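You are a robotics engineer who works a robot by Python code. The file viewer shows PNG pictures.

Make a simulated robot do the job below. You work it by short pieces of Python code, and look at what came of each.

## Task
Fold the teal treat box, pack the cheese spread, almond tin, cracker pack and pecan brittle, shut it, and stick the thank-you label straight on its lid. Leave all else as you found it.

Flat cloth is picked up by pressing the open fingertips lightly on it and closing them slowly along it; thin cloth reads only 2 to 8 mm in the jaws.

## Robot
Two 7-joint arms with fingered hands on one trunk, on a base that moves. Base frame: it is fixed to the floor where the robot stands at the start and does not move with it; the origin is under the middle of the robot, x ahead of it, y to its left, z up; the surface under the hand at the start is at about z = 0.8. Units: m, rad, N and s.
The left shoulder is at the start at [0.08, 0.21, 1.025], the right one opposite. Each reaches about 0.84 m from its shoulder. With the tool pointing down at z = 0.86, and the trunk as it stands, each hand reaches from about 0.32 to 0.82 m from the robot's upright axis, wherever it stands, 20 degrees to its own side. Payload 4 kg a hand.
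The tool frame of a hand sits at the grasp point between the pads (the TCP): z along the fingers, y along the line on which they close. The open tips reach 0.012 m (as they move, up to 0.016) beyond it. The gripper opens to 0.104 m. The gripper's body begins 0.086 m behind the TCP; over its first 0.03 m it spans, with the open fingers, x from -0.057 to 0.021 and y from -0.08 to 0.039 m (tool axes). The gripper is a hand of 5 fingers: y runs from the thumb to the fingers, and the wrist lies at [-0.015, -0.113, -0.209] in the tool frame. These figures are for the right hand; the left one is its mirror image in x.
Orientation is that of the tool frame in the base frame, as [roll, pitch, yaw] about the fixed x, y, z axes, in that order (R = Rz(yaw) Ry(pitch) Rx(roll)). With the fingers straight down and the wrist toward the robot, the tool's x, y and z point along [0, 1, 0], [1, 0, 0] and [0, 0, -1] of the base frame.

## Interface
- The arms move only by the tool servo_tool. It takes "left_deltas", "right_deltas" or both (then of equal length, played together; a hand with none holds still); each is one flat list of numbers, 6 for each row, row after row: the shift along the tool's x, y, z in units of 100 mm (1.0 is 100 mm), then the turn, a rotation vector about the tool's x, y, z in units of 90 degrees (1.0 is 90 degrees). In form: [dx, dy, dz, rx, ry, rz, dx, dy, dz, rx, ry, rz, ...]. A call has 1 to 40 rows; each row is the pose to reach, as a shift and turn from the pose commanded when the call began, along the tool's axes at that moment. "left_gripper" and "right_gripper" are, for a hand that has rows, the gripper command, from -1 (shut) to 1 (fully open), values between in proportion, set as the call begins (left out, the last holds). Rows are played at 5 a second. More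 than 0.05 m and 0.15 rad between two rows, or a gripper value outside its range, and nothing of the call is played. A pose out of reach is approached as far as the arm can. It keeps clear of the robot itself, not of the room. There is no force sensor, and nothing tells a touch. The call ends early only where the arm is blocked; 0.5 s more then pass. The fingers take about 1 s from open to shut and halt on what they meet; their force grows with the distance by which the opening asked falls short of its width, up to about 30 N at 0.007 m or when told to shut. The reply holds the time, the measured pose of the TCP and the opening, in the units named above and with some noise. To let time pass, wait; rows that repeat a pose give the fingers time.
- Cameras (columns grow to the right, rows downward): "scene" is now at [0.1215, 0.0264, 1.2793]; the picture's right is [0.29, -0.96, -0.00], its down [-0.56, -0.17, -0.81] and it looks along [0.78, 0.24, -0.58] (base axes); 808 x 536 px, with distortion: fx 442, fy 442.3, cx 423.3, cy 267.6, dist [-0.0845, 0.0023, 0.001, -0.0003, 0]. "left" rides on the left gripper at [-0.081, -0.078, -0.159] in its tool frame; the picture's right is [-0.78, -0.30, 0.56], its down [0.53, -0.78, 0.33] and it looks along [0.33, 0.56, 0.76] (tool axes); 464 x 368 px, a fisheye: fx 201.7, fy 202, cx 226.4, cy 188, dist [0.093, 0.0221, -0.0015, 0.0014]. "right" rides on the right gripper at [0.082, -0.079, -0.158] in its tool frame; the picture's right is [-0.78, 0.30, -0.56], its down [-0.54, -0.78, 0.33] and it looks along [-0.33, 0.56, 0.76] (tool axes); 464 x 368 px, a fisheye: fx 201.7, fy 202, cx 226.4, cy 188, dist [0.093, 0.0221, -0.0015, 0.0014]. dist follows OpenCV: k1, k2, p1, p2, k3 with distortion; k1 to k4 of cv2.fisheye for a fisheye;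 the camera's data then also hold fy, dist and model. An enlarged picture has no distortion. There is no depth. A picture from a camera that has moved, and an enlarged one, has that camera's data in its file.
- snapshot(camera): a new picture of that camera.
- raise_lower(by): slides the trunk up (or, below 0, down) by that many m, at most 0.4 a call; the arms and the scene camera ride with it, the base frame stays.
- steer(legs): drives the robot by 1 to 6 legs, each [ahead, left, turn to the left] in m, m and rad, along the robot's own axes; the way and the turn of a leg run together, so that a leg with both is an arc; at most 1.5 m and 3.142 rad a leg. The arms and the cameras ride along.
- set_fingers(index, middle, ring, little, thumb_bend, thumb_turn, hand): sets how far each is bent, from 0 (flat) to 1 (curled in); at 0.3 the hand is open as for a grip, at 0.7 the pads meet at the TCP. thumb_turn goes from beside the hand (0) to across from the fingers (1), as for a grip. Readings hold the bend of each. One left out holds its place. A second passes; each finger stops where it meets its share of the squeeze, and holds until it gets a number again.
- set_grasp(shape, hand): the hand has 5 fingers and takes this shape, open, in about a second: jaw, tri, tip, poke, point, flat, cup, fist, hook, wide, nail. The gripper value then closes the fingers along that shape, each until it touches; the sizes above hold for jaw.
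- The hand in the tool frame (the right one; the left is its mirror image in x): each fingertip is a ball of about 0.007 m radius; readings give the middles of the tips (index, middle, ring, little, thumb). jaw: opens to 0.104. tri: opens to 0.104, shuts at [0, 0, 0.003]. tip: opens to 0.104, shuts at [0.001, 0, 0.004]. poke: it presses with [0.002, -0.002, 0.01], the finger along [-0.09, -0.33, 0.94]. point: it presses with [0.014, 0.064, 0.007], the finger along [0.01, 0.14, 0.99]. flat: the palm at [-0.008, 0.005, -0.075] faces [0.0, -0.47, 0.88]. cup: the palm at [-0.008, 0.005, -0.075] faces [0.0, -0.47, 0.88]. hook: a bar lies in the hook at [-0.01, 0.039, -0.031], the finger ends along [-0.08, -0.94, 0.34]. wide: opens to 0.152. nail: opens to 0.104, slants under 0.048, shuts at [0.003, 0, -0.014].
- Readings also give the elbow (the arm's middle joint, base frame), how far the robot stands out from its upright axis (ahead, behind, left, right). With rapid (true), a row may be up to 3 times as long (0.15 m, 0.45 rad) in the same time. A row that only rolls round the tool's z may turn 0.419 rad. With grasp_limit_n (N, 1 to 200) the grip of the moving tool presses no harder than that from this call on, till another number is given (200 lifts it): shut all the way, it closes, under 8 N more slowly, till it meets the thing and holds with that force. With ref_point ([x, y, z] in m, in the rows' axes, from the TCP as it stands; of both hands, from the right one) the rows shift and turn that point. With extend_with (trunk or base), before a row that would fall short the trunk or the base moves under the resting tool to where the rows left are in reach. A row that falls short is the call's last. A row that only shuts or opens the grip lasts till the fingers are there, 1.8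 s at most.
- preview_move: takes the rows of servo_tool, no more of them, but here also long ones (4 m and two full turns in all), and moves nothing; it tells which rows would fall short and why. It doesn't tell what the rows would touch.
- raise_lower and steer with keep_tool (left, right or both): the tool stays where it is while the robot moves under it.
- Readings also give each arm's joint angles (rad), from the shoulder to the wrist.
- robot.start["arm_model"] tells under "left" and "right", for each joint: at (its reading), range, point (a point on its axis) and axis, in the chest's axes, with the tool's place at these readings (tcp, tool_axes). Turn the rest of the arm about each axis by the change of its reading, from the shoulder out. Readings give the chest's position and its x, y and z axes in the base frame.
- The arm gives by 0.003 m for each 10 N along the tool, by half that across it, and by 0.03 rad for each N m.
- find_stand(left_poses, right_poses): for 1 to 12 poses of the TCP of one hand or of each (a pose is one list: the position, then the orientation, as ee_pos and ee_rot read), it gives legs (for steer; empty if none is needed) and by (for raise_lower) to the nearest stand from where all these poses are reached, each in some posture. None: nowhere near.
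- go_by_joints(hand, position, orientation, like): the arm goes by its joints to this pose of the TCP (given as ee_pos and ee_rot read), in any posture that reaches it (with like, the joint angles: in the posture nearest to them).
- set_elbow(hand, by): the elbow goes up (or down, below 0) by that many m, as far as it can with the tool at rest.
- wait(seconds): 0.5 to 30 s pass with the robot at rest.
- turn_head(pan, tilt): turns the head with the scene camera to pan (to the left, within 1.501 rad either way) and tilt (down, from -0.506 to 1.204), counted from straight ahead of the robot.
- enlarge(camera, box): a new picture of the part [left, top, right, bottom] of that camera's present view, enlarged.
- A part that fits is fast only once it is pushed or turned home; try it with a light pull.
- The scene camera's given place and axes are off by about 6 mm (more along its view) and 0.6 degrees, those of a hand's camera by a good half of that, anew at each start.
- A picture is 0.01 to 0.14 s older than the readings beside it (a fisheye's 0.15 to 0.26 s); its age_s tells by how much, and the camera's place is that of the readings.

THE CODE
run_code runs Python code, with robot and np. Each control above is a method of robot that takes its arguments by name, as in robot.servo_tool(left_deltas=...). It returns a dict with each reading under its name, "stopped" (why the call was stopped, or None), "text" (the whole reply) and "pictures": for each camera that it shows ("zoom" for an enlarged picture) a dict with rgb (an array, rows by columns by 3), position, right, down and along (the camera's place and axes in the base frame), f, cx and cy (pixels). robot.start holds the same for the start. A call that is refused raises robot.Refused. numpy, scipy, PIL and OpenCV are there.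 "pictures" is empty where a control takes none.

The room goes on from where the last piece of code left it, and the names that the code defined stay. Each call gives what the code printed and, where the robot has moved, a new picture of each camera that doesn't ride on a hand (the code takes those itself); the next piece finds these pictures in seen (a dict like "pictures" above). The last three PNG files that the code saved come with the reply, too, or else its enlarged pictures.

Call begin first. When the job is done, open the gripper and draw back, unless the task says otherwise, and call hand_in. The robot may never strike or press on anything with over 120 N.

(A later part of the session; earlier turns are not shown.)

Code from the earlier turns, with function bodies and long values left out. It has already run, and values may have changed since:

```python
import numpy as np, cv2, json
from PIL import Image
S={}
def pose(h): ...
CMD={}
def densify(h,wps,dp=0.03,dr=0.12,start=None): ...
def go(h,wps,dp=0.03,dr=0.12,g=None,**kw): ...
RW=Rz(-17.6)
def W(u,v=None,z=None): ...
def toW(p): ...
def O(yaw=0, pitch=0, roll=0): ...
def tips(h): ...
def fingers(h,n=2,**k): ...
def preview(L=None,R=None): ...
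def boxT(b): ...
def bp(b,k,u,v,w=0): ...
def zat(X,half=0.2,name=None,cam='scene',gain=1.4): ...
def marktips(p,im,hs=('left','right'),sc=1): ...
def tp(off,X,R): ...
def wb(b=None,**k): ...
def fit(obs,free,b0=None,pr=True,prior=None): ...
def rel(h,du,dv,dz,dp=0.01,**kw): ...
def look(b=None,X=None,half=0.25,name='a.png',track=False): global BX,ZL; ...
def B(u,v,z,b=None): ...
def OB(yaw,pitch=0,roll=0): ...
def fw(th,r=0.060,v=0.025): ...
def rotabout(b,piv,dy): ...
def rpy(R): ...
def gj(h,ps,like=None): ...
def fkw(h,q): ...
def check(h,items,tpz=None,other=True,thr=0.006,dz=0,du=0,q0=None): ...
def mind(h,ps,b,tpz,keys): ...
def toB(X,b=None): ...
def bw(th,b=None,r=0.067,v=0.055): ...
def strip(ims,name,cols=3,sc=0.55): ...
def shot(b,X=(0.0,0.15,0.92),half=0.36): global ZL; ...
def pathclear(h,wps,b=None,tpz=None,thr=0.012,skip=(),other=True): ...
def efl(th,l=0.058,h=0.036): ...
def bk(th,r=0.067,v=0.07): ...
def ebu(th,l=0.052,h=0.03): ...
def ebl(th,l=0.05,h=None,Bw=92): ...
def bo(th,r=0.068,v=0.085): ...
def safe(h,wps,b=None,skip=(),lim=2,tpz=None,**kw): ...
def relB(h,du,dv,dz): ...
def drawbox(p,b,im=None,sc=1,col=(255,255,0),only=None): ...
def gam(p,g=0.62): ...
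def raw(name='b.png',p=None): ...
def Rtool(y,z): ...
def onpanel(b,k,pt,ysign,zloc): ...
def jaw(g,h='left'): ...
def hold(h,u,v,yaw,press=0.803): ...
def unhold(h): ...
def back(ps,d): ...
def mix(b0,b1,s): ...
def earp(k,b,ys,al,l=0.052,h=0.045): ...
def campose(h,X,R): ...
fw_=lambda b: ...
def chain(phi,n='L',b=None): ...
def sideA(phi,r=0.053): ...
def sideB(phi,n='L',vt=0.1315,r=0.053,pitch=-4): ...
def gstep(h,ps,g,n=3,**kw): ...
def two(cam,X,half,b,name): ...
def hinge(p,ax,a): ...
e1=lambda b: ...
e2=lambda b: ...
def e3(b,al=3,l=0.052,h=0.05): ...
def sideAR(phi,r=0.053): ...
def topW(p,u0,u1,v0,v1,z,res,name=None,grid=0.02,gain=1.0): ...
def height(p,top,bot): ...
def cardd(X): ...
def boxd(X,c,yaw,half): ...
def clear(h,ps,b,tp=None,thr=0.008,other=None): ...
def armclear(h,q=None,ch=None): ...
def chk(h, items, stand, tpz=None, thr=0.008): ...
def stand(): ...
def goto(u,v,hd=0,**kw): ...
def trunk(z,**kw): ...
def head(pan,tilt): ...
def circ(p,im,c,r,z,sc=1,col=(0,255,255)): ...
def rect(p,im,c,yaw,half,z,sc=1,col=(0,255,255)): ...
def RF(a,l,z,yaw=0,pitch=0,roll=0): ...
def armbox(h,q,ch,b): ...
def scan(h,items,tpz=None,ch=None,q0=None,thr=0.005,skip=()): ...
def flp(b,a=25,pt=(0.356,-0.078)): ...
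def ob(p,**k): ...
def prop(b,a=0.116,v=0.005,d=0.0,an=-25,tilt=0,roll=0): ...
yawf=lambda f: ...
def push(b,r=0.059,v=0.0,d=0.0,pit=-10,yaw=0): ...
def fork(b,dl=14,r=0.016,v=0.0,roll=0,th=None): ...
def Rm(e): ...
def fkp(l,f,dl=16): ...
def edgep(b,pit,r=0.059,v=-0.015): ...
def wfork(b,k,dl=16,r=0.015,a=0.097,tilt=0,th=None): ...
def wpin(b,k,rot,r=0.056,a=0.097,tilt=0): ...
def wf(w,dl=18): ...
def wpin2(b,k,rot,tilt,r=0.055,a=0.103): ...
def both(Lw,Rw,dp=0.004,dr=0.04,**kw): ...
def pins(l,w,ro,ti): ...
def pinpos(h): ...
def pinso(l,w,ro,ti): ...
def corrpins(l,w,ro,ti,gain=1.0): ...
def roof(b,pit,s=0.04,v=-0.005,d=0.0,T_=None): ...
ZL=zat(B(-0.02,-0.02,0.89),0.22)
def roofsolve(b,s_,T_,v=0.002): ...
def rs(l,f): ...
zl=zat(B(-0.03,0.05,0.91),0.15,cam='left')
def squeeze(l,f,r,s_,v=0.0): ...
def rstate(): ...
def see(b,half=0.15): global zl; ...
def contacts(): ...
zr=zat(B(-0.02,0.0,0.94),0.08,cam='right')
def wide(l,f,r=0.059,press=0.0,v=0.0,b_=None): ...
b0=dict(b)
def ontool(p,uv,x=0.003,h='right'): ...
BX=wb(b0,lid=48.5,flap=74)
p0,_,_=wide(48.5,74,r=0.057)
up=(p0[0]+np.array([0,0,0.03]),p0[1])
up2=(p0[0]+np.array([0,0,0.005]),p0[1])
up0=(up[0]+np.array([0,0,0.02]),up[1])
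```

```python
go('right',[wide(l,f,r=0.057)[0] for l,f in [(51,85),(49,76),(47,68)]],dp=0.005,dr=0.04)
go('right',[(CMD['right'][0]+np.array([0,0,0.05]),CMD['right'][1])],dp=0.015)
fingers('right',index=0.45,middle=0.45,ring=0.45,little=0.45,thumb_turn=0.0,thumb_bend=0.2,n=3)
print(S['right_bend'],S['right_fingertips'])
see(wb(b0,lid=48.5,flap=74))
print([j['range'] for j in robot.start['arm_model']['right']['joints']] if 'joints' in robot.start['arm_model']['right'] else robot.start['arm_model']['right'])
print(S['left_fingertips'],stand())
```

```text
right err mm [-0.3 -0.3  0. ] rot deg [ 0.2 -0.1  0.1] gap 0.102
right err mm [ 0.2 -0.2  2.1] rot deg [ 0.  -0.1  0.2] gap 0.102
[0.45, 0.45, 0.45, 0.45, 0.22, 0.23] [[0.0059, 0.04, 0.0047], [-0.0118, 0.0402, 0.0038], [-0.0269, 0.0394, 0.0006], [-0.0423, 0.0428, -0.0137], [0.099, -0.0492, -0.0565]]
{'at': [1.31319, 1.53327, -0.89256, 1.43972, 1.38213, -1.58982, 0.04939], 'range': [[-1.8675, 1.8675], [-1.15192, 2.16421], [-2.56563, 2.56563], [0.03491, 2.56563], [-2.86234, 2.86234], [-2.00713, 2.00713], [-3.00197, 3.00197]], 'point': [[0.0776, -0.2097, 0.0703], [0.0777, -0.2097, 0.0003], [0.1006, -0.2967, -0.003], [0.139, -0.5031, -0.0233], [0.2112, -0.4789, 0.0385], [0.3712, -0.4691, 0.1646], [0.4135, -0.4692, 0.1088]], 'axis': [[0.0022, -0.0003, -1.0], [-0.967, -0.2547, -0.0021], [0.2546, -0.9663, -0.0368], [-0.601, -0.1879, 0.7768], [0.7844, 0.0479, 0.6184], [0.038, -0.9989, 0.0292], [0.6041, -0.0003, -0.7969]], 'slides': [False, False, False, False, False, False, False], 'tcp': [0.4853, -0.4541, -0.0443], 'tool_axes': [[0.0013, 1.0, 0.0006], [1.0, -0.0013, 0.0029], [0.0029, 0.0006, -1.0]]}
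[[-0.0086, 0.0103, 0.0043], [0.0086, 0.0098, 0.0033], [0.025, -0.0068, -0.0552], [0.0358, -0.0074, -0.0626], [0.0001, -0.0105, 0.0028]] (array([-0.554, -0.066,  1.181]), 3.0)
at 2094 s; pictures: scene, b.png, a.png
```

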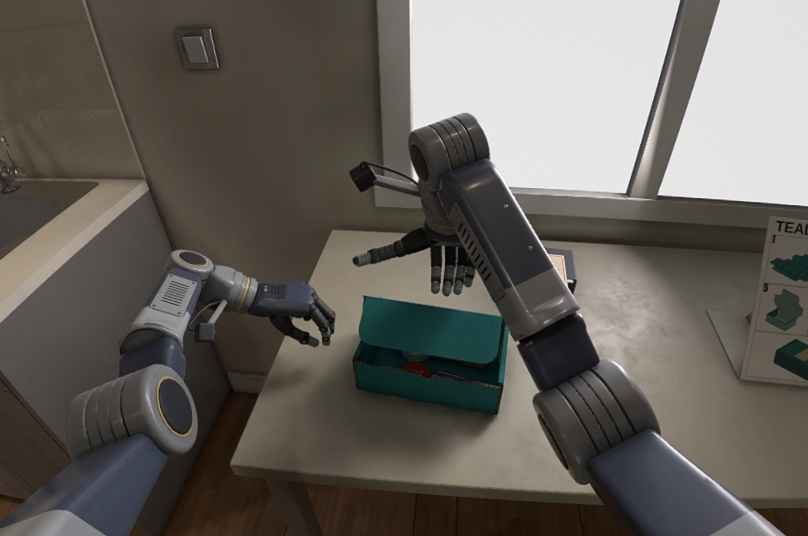

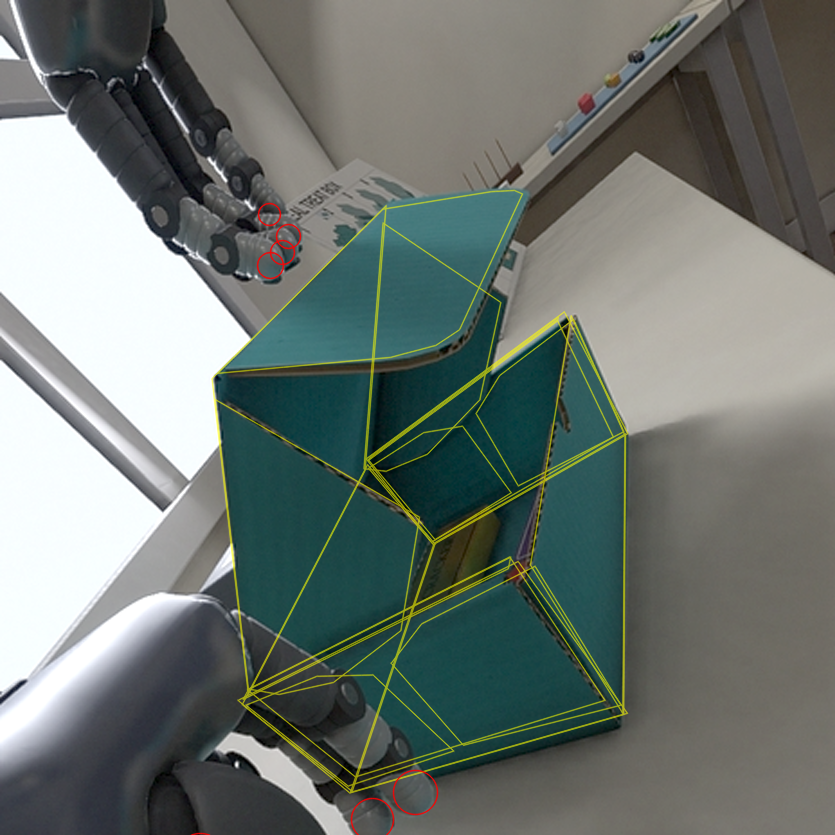

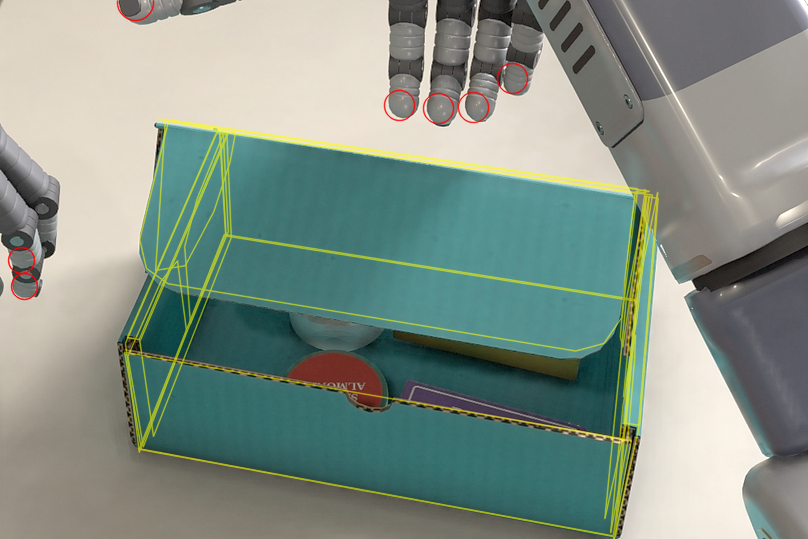

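```python
s18=lambda *uv:np.array(uv)/1.8
obs=ob(ZL,FtL=(120,344),FtR=(633,441),lL=(157,124),lR=(637,198),nL=(346,392),nR=(391,401),ftip=(400,328),ftip_=(200,297),Ftop=(250,372),Ftop_=(520,421))+ob(zl,lL=s18(217,376),FtR=s18(571,316),ftip=s18(505,265),Ftop=s18(548,450))
b0=fit(obs,['u','v','yaw','lid','F','flap'],wb(b0,lid=50,flap=74)); BX=dict(b0)
RF_=np.array(S['right_fingertips']); LF_=np.array(S['left_fingertips'])
def brace(l,d=0.02,press=0.0,pit=8,v=0.009):
    b=wb(b0,lid=l); return tp(RF_[:2].mean(0),bp(b,'lid',0.155+d,v,-(0.0075-press)),O(b['yaw'],pit))
def fpush(l,f,r=0.056,pit=-55,v=0.0,an=0,off=0.0085):
    b=wb(b0,lid=l,flap=f); return tp(LF_[:2].mean(0),bp(b,'flap',0.304+r,v,-off),O(b['yaw']+an,pit))
for pit in (0,8,15):
    print(pit,preview(R=densify('right',[(brace(50,pit=pit)[0]+[0,0,0.1],brace(50,pit=pit)[1]),brace(50,pit=pit)],0.03,0.12))[:300])
for pit in (-45,-55):
    print(pit,preview(L=densify('left',[(W(B(-0.12,0.2,0.95)),OB(-40,-40)),fpush(50,60,pit=pit),fpush(56,103,pit=pit),fpush(67,103,pit=pit)],0.03,0.12))[:300])
```

```text
{'u': 0.0909, 'v': -0.0583, 'yaw': -9.1769, 'lid': 49.07, 'F': 89.0344, 'flap': 79.9697} res [ 3.  6. -4. -0. -2. -1. 10. -0.  0. -2.  0. -3. -3.  1. -1. -0. -0.  1.  0. -1.  0.  0.]
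0 every row is in reach
right fingertips at the last pose, as now bent (base frame): [[1.011, 0.091, 0.901], [1.003, 0.076, 0.901], [0.996, 0.062, 0.905], [0.991, 0.048, 0.918], [0.973, 0.214, 0.962]]
8 every row is in reach
right fingertips at the last pose, as now bent (base frame): [[1.011, 0.091, 0.901], [1.003, 0.076, 0.901], [0.997, 0.062, 0.905], [0.993, 0.046, 0.918], [0.982, 0.21, 0.974]]
15 every row is in reach
right fingertips at the last pose, as now bent (base frame): [[1.011, 0.091, 0.901], [1.003, 0.076, 0.901], [0.997, 0.061, 0.905], [0.995, 0.046, 0.917], [0.99, 0.206, 0.983]]
-45 every row is in reach
left fingertips at the last pose, as now bent (base frame): [[0.869, 0.134, 0.891], [0.876, 0.149, 0.891], [0.836, 0.187, 0.921], [0.835, 0.2, 0.925], [0.858, 0.148, 0.877]]
-55 every row is in reach
left fingertips at the last pose, as now bent (base frame): [[0.869, 0.134, 0.891], [0.876, 0.149, 0.891], [0.832, 0.189, 0.911], [0.831, 0.202, 0.914], [0.861, 0.147, 0.874]]
at 2094 s; pictures: scene
```

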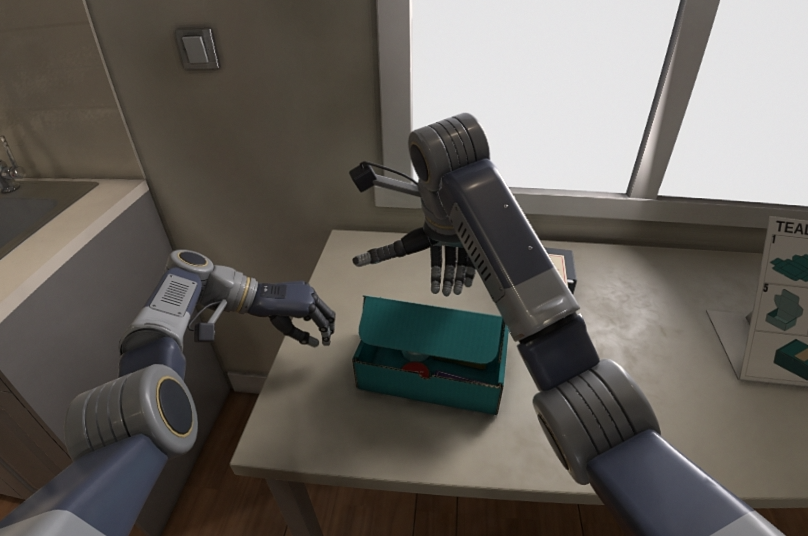

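```python
b0=wb(b0,u=0.0928,v=-0.058,yaw=-9.1,F=87.5,lid=50,flap=75.5); BX=dict(b0)
p=brace(50,d=0.02,press=-0.004,pit=10)
go('right',[(p[0]+W(0.01,0,0.115)-W(0,0,0),p[1]),(p[0]+W(0.01,0,0.03)-W(0,0,0),p[1]),p],dp=0.012,dr=0.06)
print(toB(tips('right')).round(4),S['right_fingertips'])
see(b0)
```

```text
right err mm [-1.   2.6  0.6] rot deg [-0.2  0.1  0.1] gap 0.1396
[[ 0.071   0.0203  0.9035]
 [ 0.0714  0.0026  0.9044]
 [ 0.0712 -0.0125  0.9078]
 [ 0.0755 -0.0278  0.9195]
 [ 0.0118  0.1223  1.004 ]] [[0.0059, 0.04, 0.0047], [-0.0118, 0.0402, 0.0038], [-0.0269, 0.0394, 0.0006], [-0.0422, 0.0416, -0.0117], [0.1077, -0.0359, -0.0841]]
at 2098 s; pictures: scene, b.png, a.png
```

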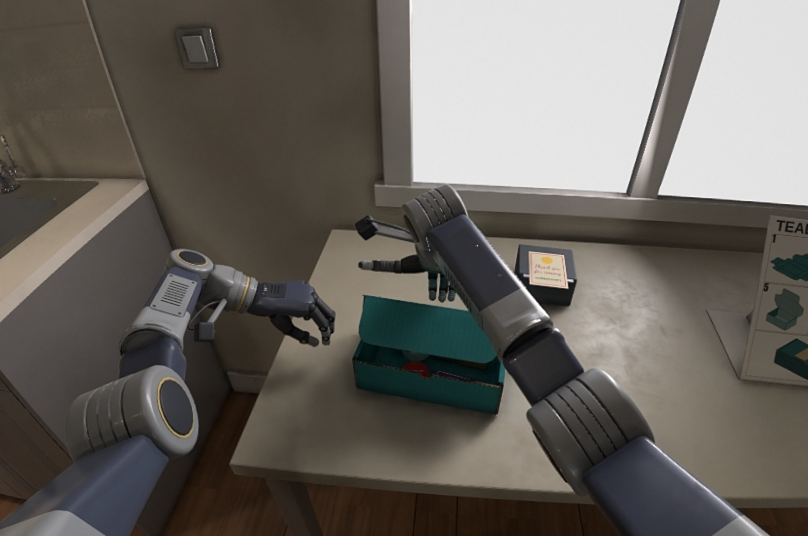

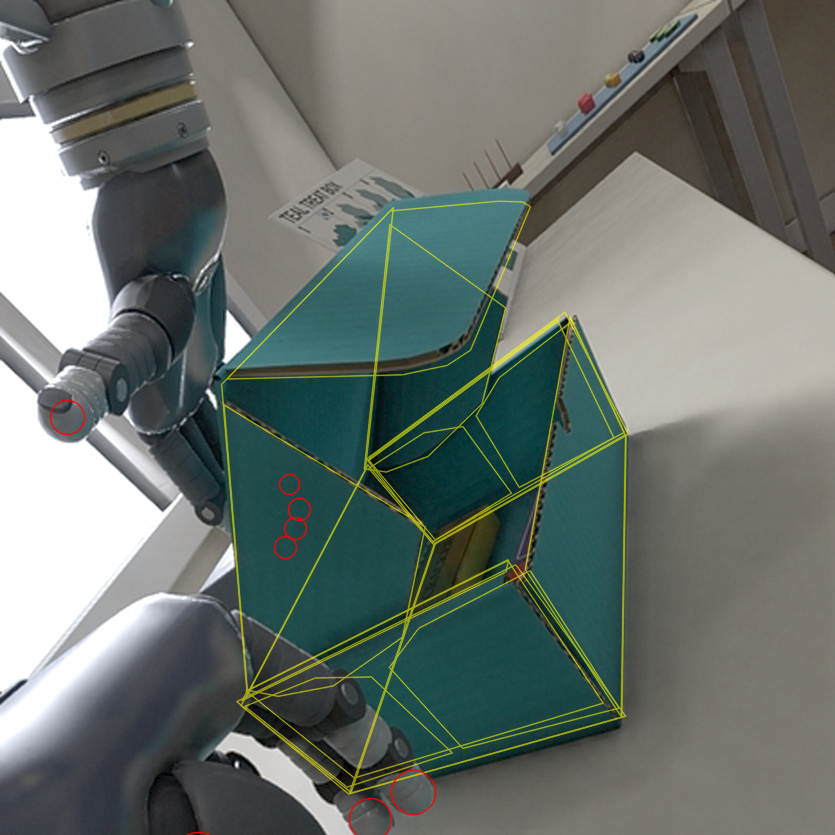

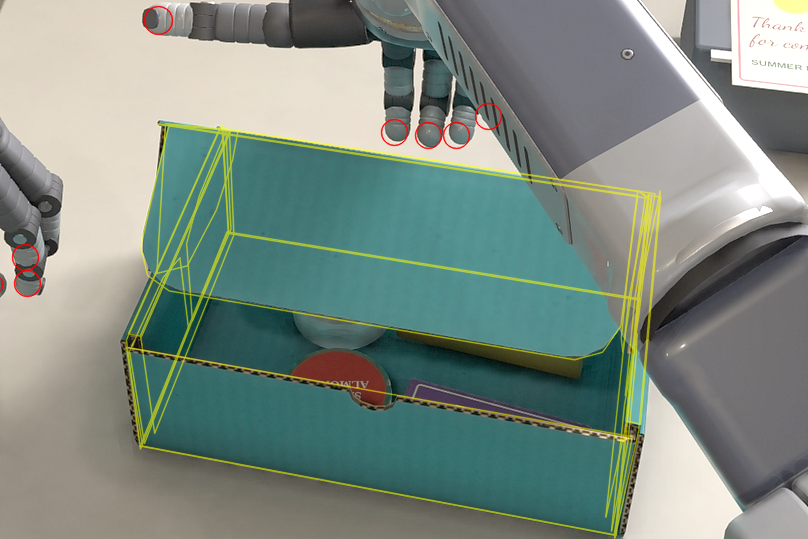

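```python
go('right',[brace(50,d=0.02,press=0.002,pit=10)],dp=0.002)
print(toB(tips('right')).round(4),S['right_fingertips'])
see(b0)
```

```text
right err mm [-2.3  0.9  1.7] rot deg [-0.2  0.1  0.1] gap 0.1396
[[ 0.0661  0.0184  0.9001]
 [ 0.0664  0.0007  0.901 ]
 [ 0.0662 -0.0144  0.9044]
 [ 0.0706 -0.0297  0.9161]
 [ 0.0068  0.1204  1.0006]] [[0.0059, 0.04, 0.0047], [-0.0118, 0.0402, 0.0038], [-0.0269, 0.0394, 0.0006], [-0.0422, 0.0416, -0.0117], [0.1077, -0.0359, -0.0841]]
at 2099 s; pictures: scene, b.png, a.png
```

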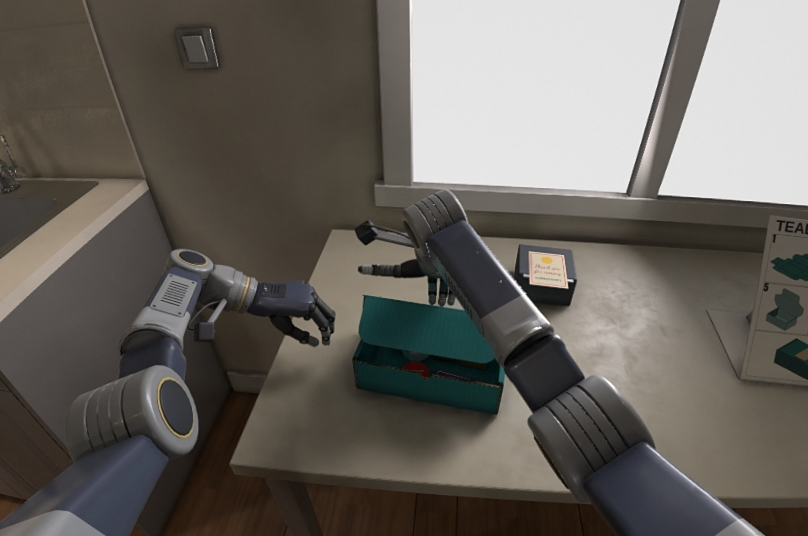

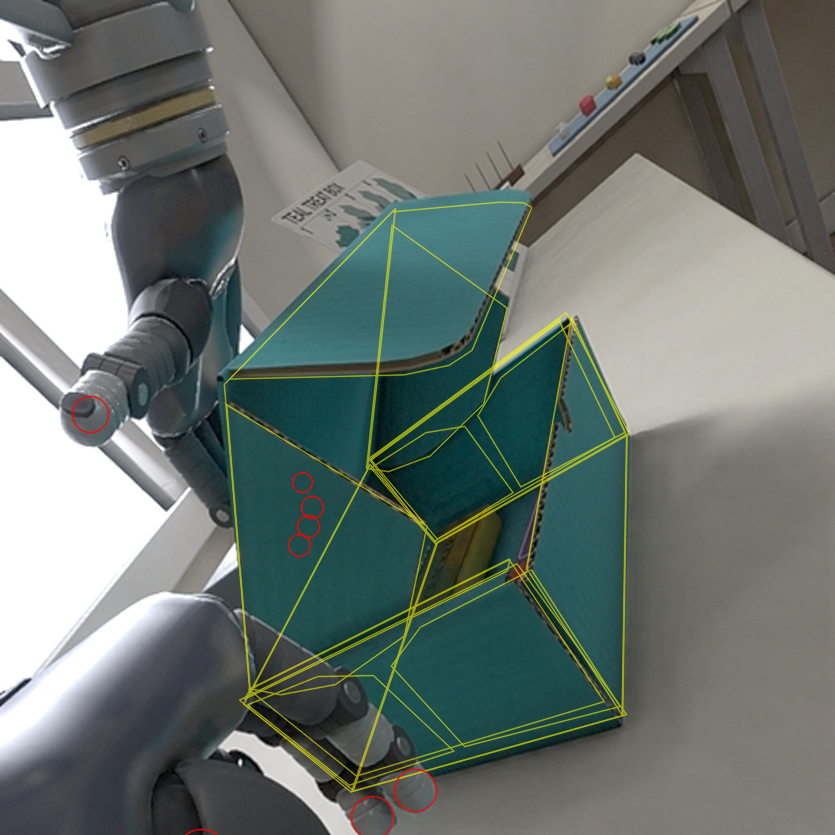

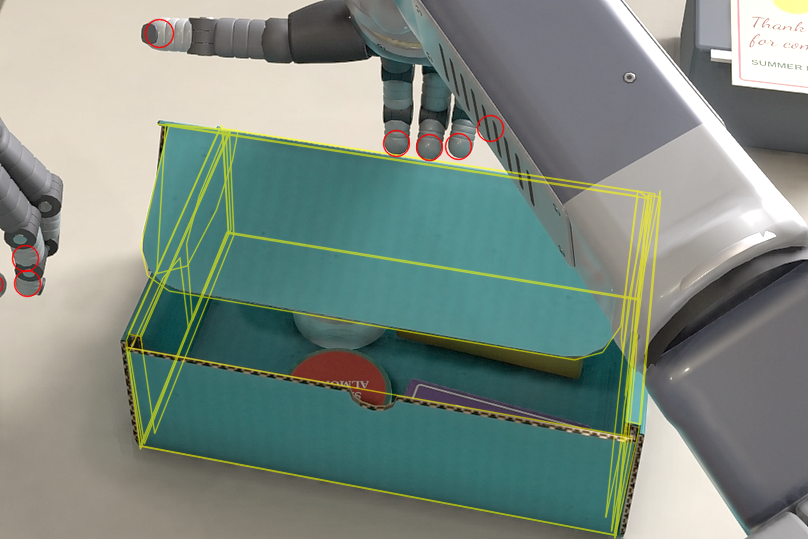

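```python
go('right',[brace(50,d=0.02,press=0.0045,pit=10)],dp=0.002)
print(toB(tips('right')).round(4),S['right_fingertips'])
see(b0)
```

```text
right err mm [-0.2  0.7  0.4] rot deg [-0.2  0.   0.3] gap 0.1396
[[ 0.0665  0.0187  0.897 ]
 [ 0.067   0.001   0.8979]
 [ 0.0668 -0.0141  0.9013]
 [ 0.0712 -0.0293  0.9131]
 [ 0.0067  0.1206  0.9972]] [[0.0059, 0.04, 0.0047], [-0.0118, 0.0402, 0.0038], [-0.0269, 0.0394, 0.0006], [-0.0422, 0.0416, -0.0117], [0.1077, -0.0359, -0.0841]]
at 2100 s; pictures: scene, b.png, a.png
```

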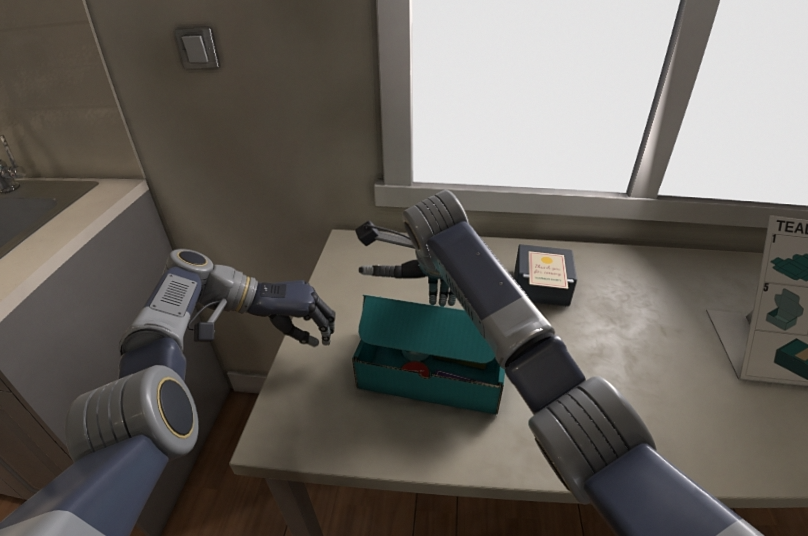

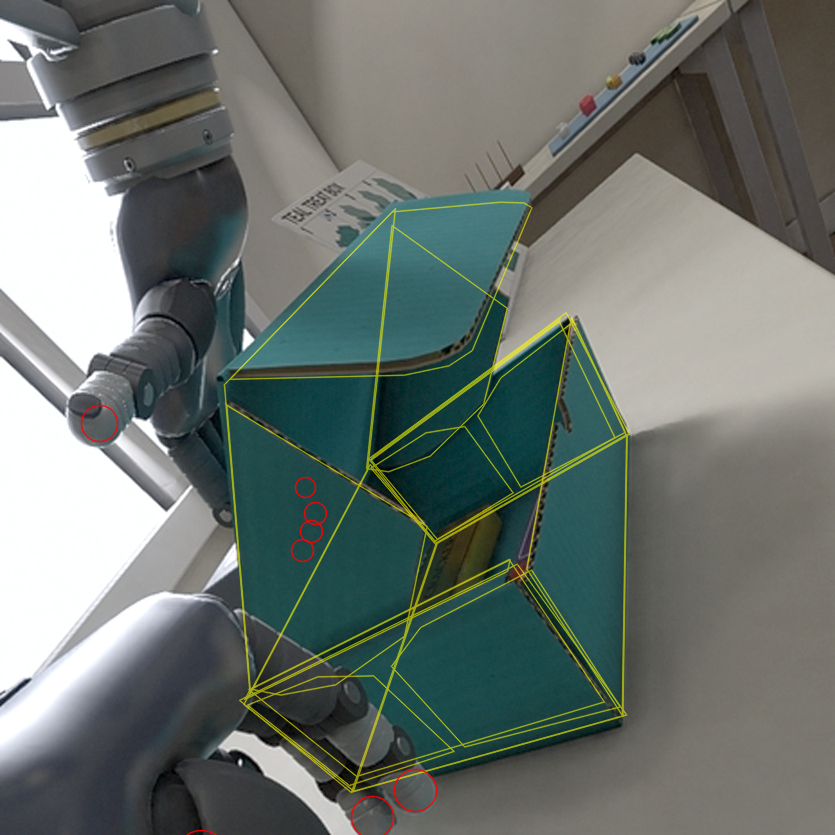

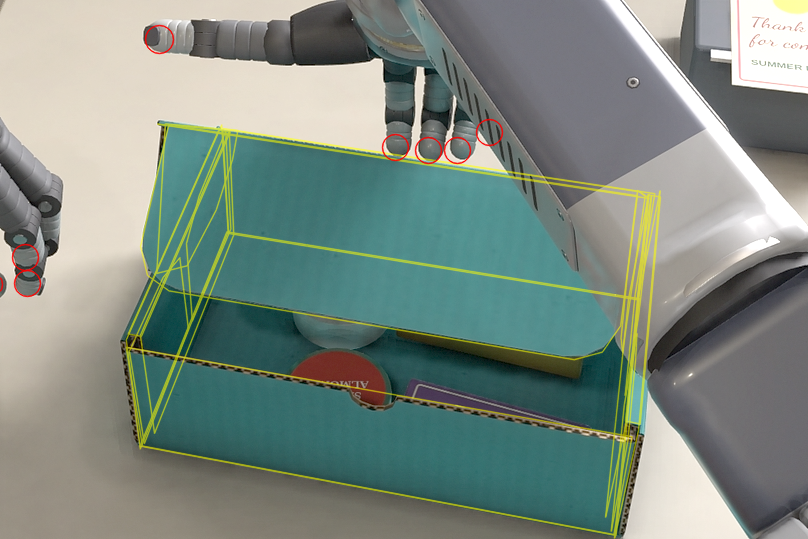

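```python
ref=np.asarray(zl['rgb'],float)
for pr in (0.006,0.0075,0.009):
    go('right',[brace(50,d=0.02,press=pr,pit=10)],dp=0.002)
    z_=zat(B(-0.03,0.05,0.905),0.15,cam='left'); im=np.asarray(z_['rgb'],float).mean(2)
    a_=ref.mean(2)[170:230,170:280].astype(np.float32); c_=im[170:230,170:280].astype(np.float32)
    sh=cv2.phaseCorrelate(a_,c_)[0]
    print(pr,np.round(sh,2),S['right_fingertips'][:3],toB(tips('right'))[:2].mean(0).round(4))
    if abs(np.array(S['right_fingertips'])[:3]-RF_[:3]).max()>0.0008 or np.hypot(*sh)>1.5: break
see(b0)
```

```text
right err mm [1.8 0.8 2.5] rot deg [-0.2 -0.2  0.2] gap 0.1396
0.006 [-0.07  0.26] [[0.0059, 0.04, 0.0047], [-0.0106, 0.0389, 0.0037], [-0.0269, 0.0394, 0.0006]] [0.0671 0.0108 0.8988]
at 2101 s; pictures: scene, b.png, a.png
```

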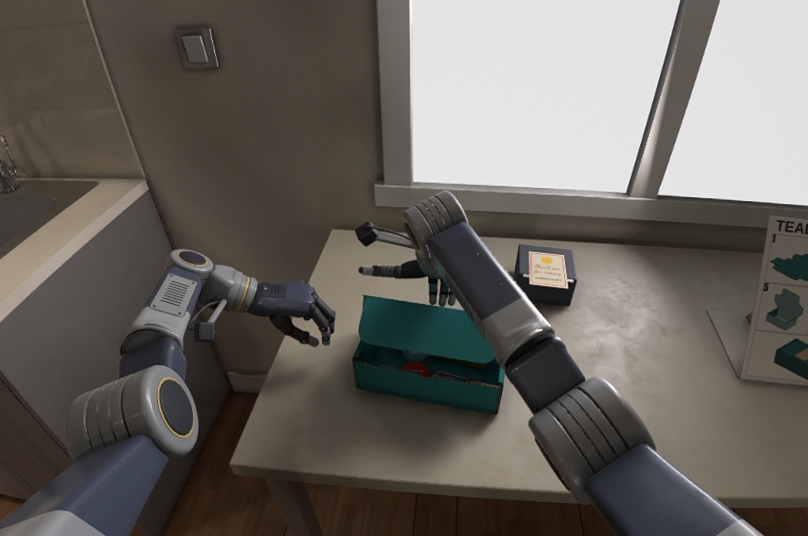

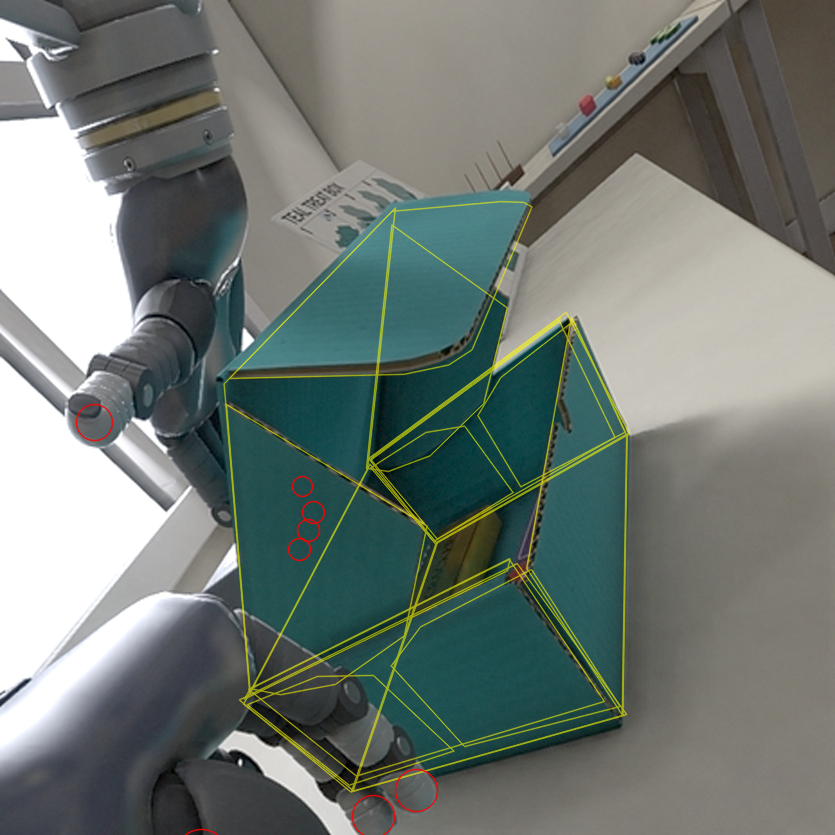

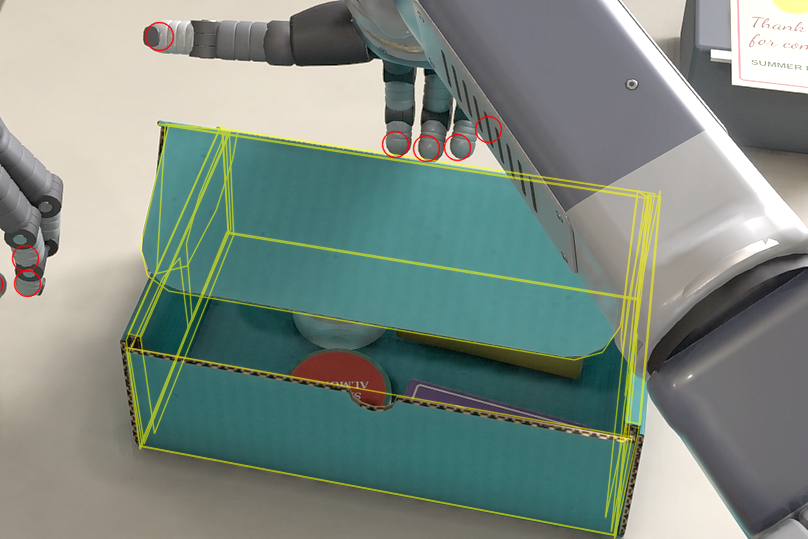

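```python
BX=wb(b0,lid=49.5,flap=73.5)
pre=fpush(49.5,73.5,pit=-50,off=0.03)
w1=(W(B(-0.10,0.21,0.90)),OB(-55,-28)); w2=(W(B(-0.16,0.12,0.96)),OB(-25,-42)); w3=(pre[0]+W(-0.03,0,0.01)-W(0,0,0),pre[1])
safe('left',[w1,w2,w3,pre],dp=0.02)
print(toB(tips('left')).round(4),S['left_fingertips'],S['left_joint angles'],toW(S['left_elbow']))
def see2(b,half=0.13):
    global zl,zr
    zl=zat(B(-0.07,-0.02,0.90),half,cam='left'); Image.fromarray(marktips(zl,drawbox(zl,b,sc=1.8),sc=1.8)).save('b.png')
    zr=zat(B(-0.04,0.03,0.90),0.15,cam='right'); Image.fromarray(marktips(zr,drawbox(zr,b,sc=1.8),sc=1.8)).save('c.png')
    look(b,X=B(0.0,0.0,0.88),half=0.2)
see2(BX)
```

```text
left err mm [1.6 1.7 2.2] rot deg [-0.   0.1 -0.2] gap 0.0056
[[-0.093  -0.0067  0.9808]
 [-0.094   0.0105  0.9811]
 [-0.1494  0.0271  1.006 ]
 [-0.1554  0.038   1.0103]
 [-0.1075  0.002   0.9659]] [[-0.0086, 0.0103, 0.0043], [0.0086, 0.0098, 0.0033], [0.025, -0.0068, -0.0552], [0.0358, -0.0074, -0.0626], [0.0001, -0.0105, 0.0028]] [-0.656, 0.133, 0.113, 1.876, -0.634, -0.578, 0.553] [-0.4739  0.1333  0.8792]
at 2106 s; pictures: scene, b.png, c.png, a.png
```

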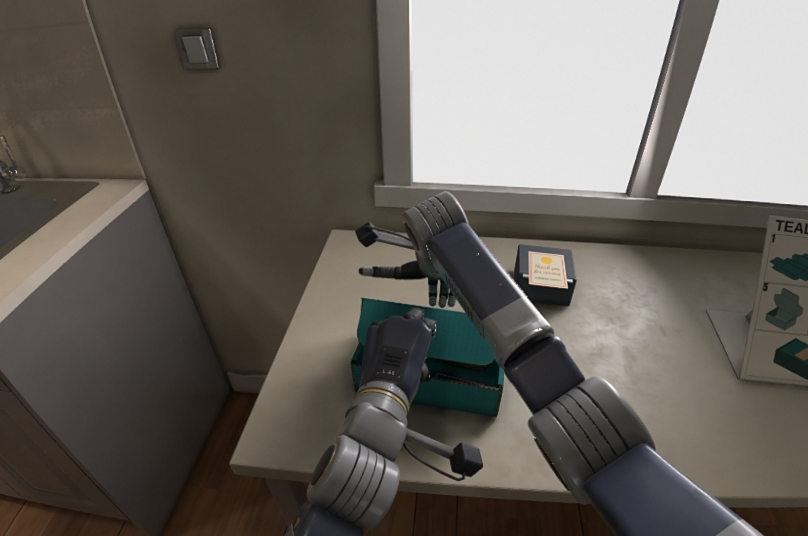

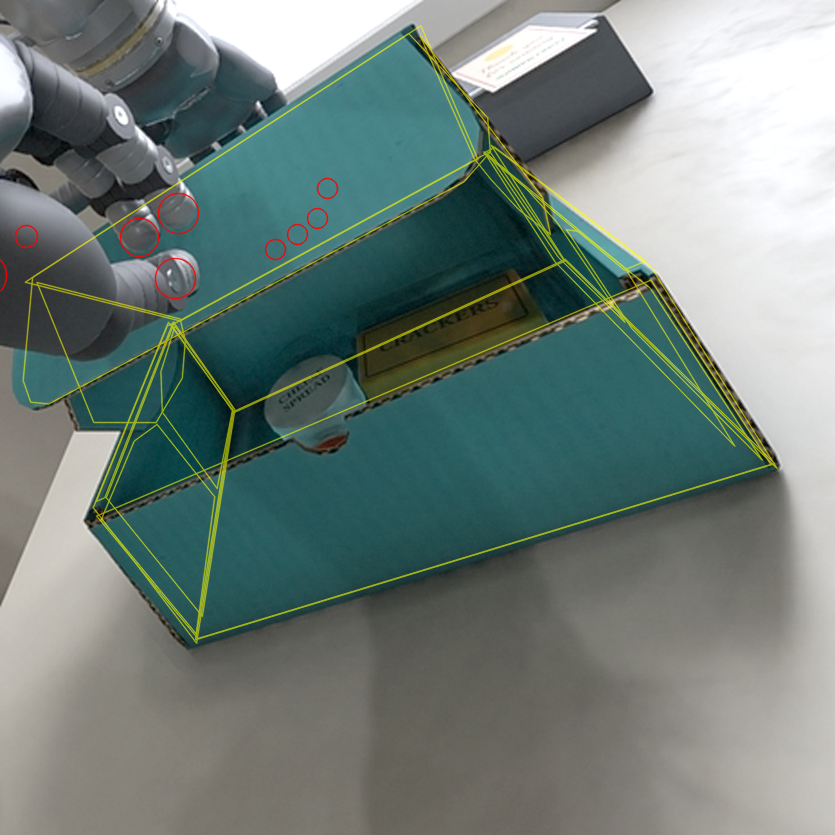

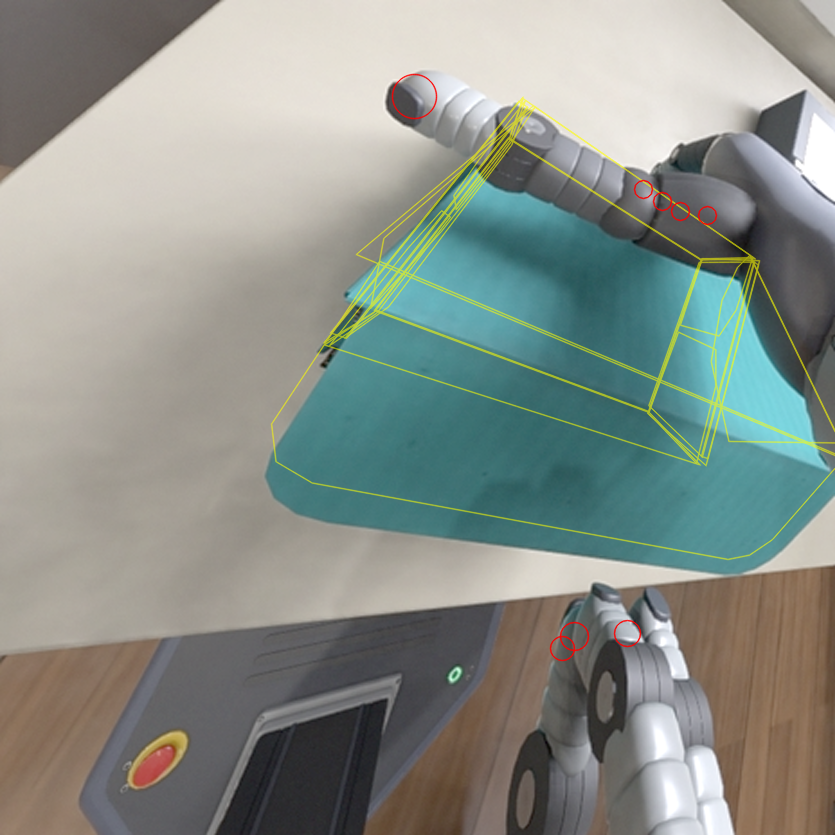

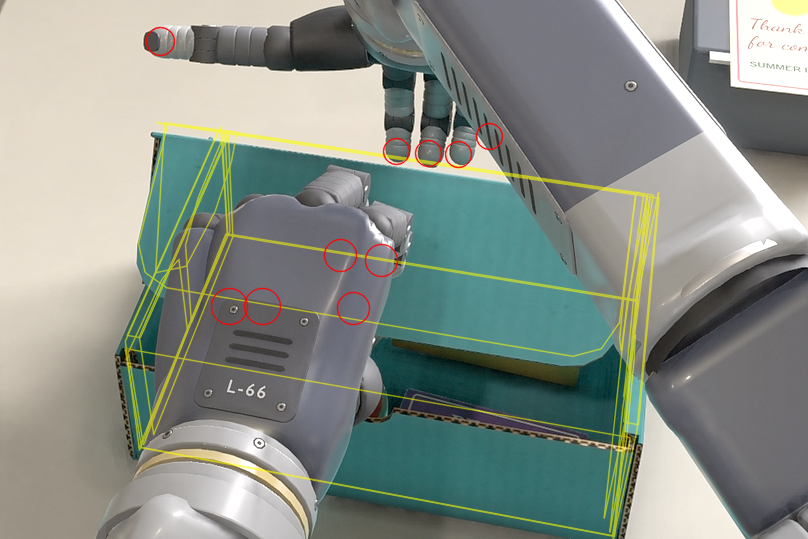

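```python
obs=ob(ZL,FtL=(117,354),lL=(154,135),ftip=(480,353),Ftop=(520,432),Ftop_=(420,416),fcr=(300,156),fcr_=(480,181),Fbot=(450,520))+ob(zl,FtL=s18(91,521),FtR=s18(652,281),FbL=s18(190,645),FbR=s18(777,467),ftip=s18(300,268),ftip_=s18(440,193),Ftop=s18(500,349),Ftop_=s18(200,477),lR=s18(412,28),Fbot=s18(480,560))+ob(zr,lL=s18(348,295),ftip=s18(400,533),ftip_=s18(650,564))
bt=fit(obs,['u','v','yaw','lid','F','flap'],BX)
print(toB(tips('right'),bt).round(4),S['right_fingertips'],(RW.T@(pose('right')[0]-CMD['right'][0])*1000).round(1))
print([(np.linalg.inv(boxT(bt)['lid'])@np.r_[t,1])[:3].round(4) for t in tips('right')[:3]])
see2(bt)
```

```text
{'u': 0.0917, 'v': -0.0573, 'yaw': -8.7913, 'lid': 51.0355, 'F': 86.6281, 'flap': 68.9363} res [  4.   2.  -1.  -1.   4.   7.   9.   1.  -1.   9.   1.   2.   2.   2.   2.   2.   0.   2.  -2.  -2.  -1.  -1.   7.   2.  -1.  -2. -14.   0.  -2.]
[[ 0.0668  0.0166  0.8966]
 [ 0.0671 -0.0006  0.8979]
 [ 0.0669 -0.0162  0.9008]
 [ 0.0712 -0.0314  0.9126]
 [ 0.0079  0.1187  0.9972]] [[0.0059, 0.04, 0.0047], [-0.0113, 0.0401, 0.0034], [-0.0269, 0.0394, 0.0006], [-0.0422, 0.0416, -0.0117], [0.1077, -0.0359, -0.0841]] [-0.3 -0.4  1.2]
[array([ 0.1748,  0.0166, -0.0028]), array([ 0.1754, -0.0006, -0.004 ]), array([ 0.1774, -0.0162, -0.0061])]
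at 2106 s; pictures: b.png, c.png, a.png
```

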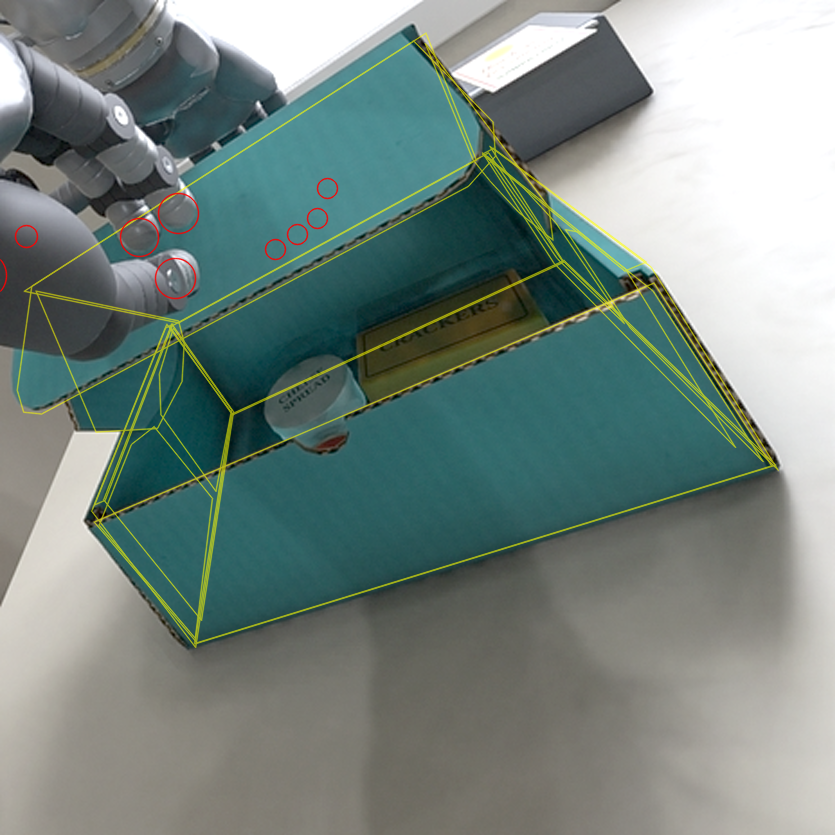

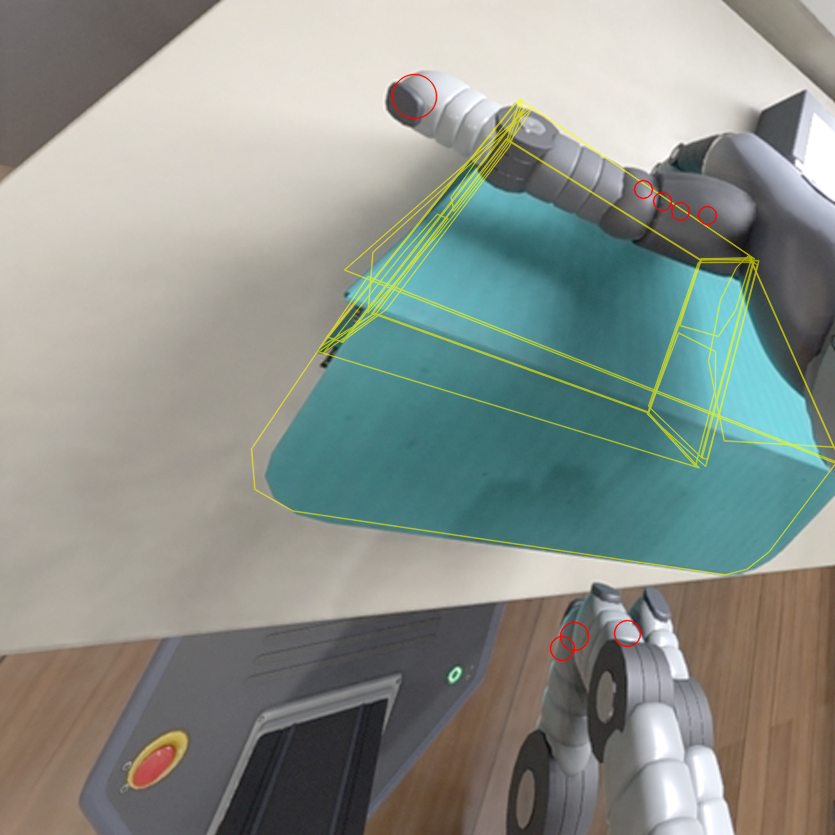

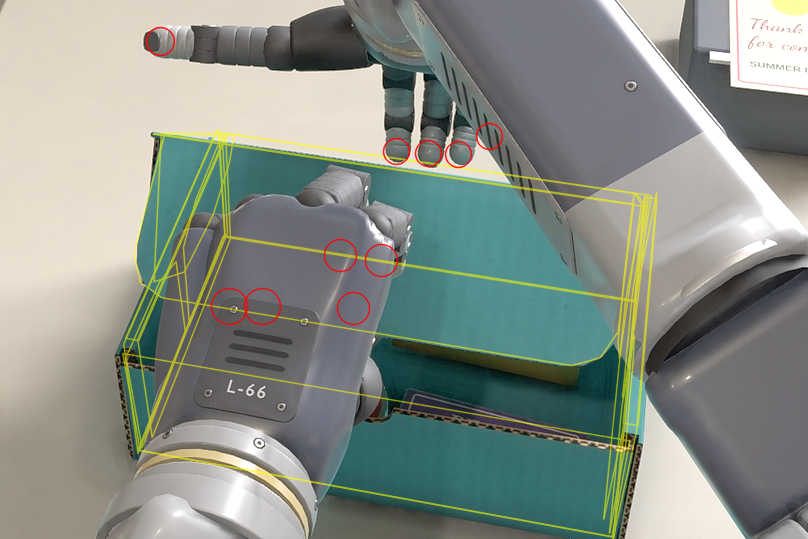

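```python
oS=ob(ZL,FtL=(117,354),lL=(154,135),ftip=(480,353),Ftop=(520,432),Ftop_=(420,416),fcr=(300,156),fcr_=(480,181),Fbot=(450,520))
oL=ob(zl,FtL=s18(91,521),FtR=s18(652,281),FbL=s18(190,645),FbR=s18(777,467),ftip=s18(300,268),ftip_=s18(440,193),Ftop=s18(500,349),Ftop_=s18(200,477),lR=s18(412,28),Fbot=s18(480,560))
oR=ob(zr,lL=s18(348,295),ftip=s18(400,533),ftip_=s18(650,564),fcr=s18(600,385),FtL=s18(324,366))
for o_ in (oS,oL,oR): fit(o_,['u','v','yaw'],BX)
fit(oS,['u','v','yaw','lid','flap'],BX); fit(oL,['u','v','z','yaw','lid','flap'],BX)
```

```text
{'u': 0.0864, 'v': -0.0571, 'yaw': -9.4175} res [ 2.  6. -2. -4.  1. -1.  1.  2. -1. -2.]
{'u': 0.0921, 'v': -0.0568, 'yaw': -8.7466} res [ 1.  0. -0.  1.  2.  2. -1.  2.  1.  1.  1.  1.  3. -1. -0.]
{'u': 0.0868, 'v': -0.0609, 'yaw': -7.7539} res [ 1. -1. -2. -0.  2. -2.  3.]
{'u': 0.0876, 'v': -0.0573, 'yaw': -10.0021, 'lid': 50.259, 'flap': 68.4898} res [ 2.  2. -2. -3. -0. -0.  3.  0. -4. -0.]
{'u': 0.0916, 'v': -0.0567, 'z': 0.8022, 'yaw': -8.7562, 'lid': 49.3946, 'flap': 75.3461} res [ 0.  0. -0.  0.  1.  2. -1.  2. -0.  0.  1.  1.  3. -2.  0.]
at 2106 s; pictures: none, as the robot has not moved
```

```python
b0=wb(b0,u=0.0905,v=-0.0575,yaw=-9.0,lid=49.5,flap=73.5); BX=dict(b0)
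seq=[(49.5,66),(49.5,73.5),(50,80),(51,86),(52,92)]
both([fpush(l,f,r=0.055,pit=-50) for l,f in seq],[brace(l,d=0.02,press=0.0048,pit=10) for l,f in seq],dp=0.003)
def errs(): return [(RW.T@(pose(h)[0]-CMD[h][0])*1000).round(1) for h in ('left','right')]
print(errs(),S['left_fingertips'],S['right_fingertips'][:3]); see2(wb(b0,lid=52,flap=92))
```

```text
left err mm [ 0.  -1.3  0.7] rot deg [-0.  -0.1  0. ] gap 0.0031
right err mm [0.8 0.3 1.6] rot deg [-0.1 -0.   0.1] gap 0.1395
[array([ 0. , -1.3,  0.7]), array([0.8, 0.3, 1.6])] [[-0.008, 0.0091, 0.0045], [0.0086, 0.0098, 0.0033], [0.025, -0.0068, -0.0552], [0.0358, -0.0074, -0.0626], [0.0001, -0.0106, 0.0039]] [[0.0059, 0.04, 0.0047], [-0.0113, 0.0401, 0.0034], [-0.0269, 0.0394, 0.0006]]
at 2110 s; pictures: scene, b.png, c.png, a.png
```

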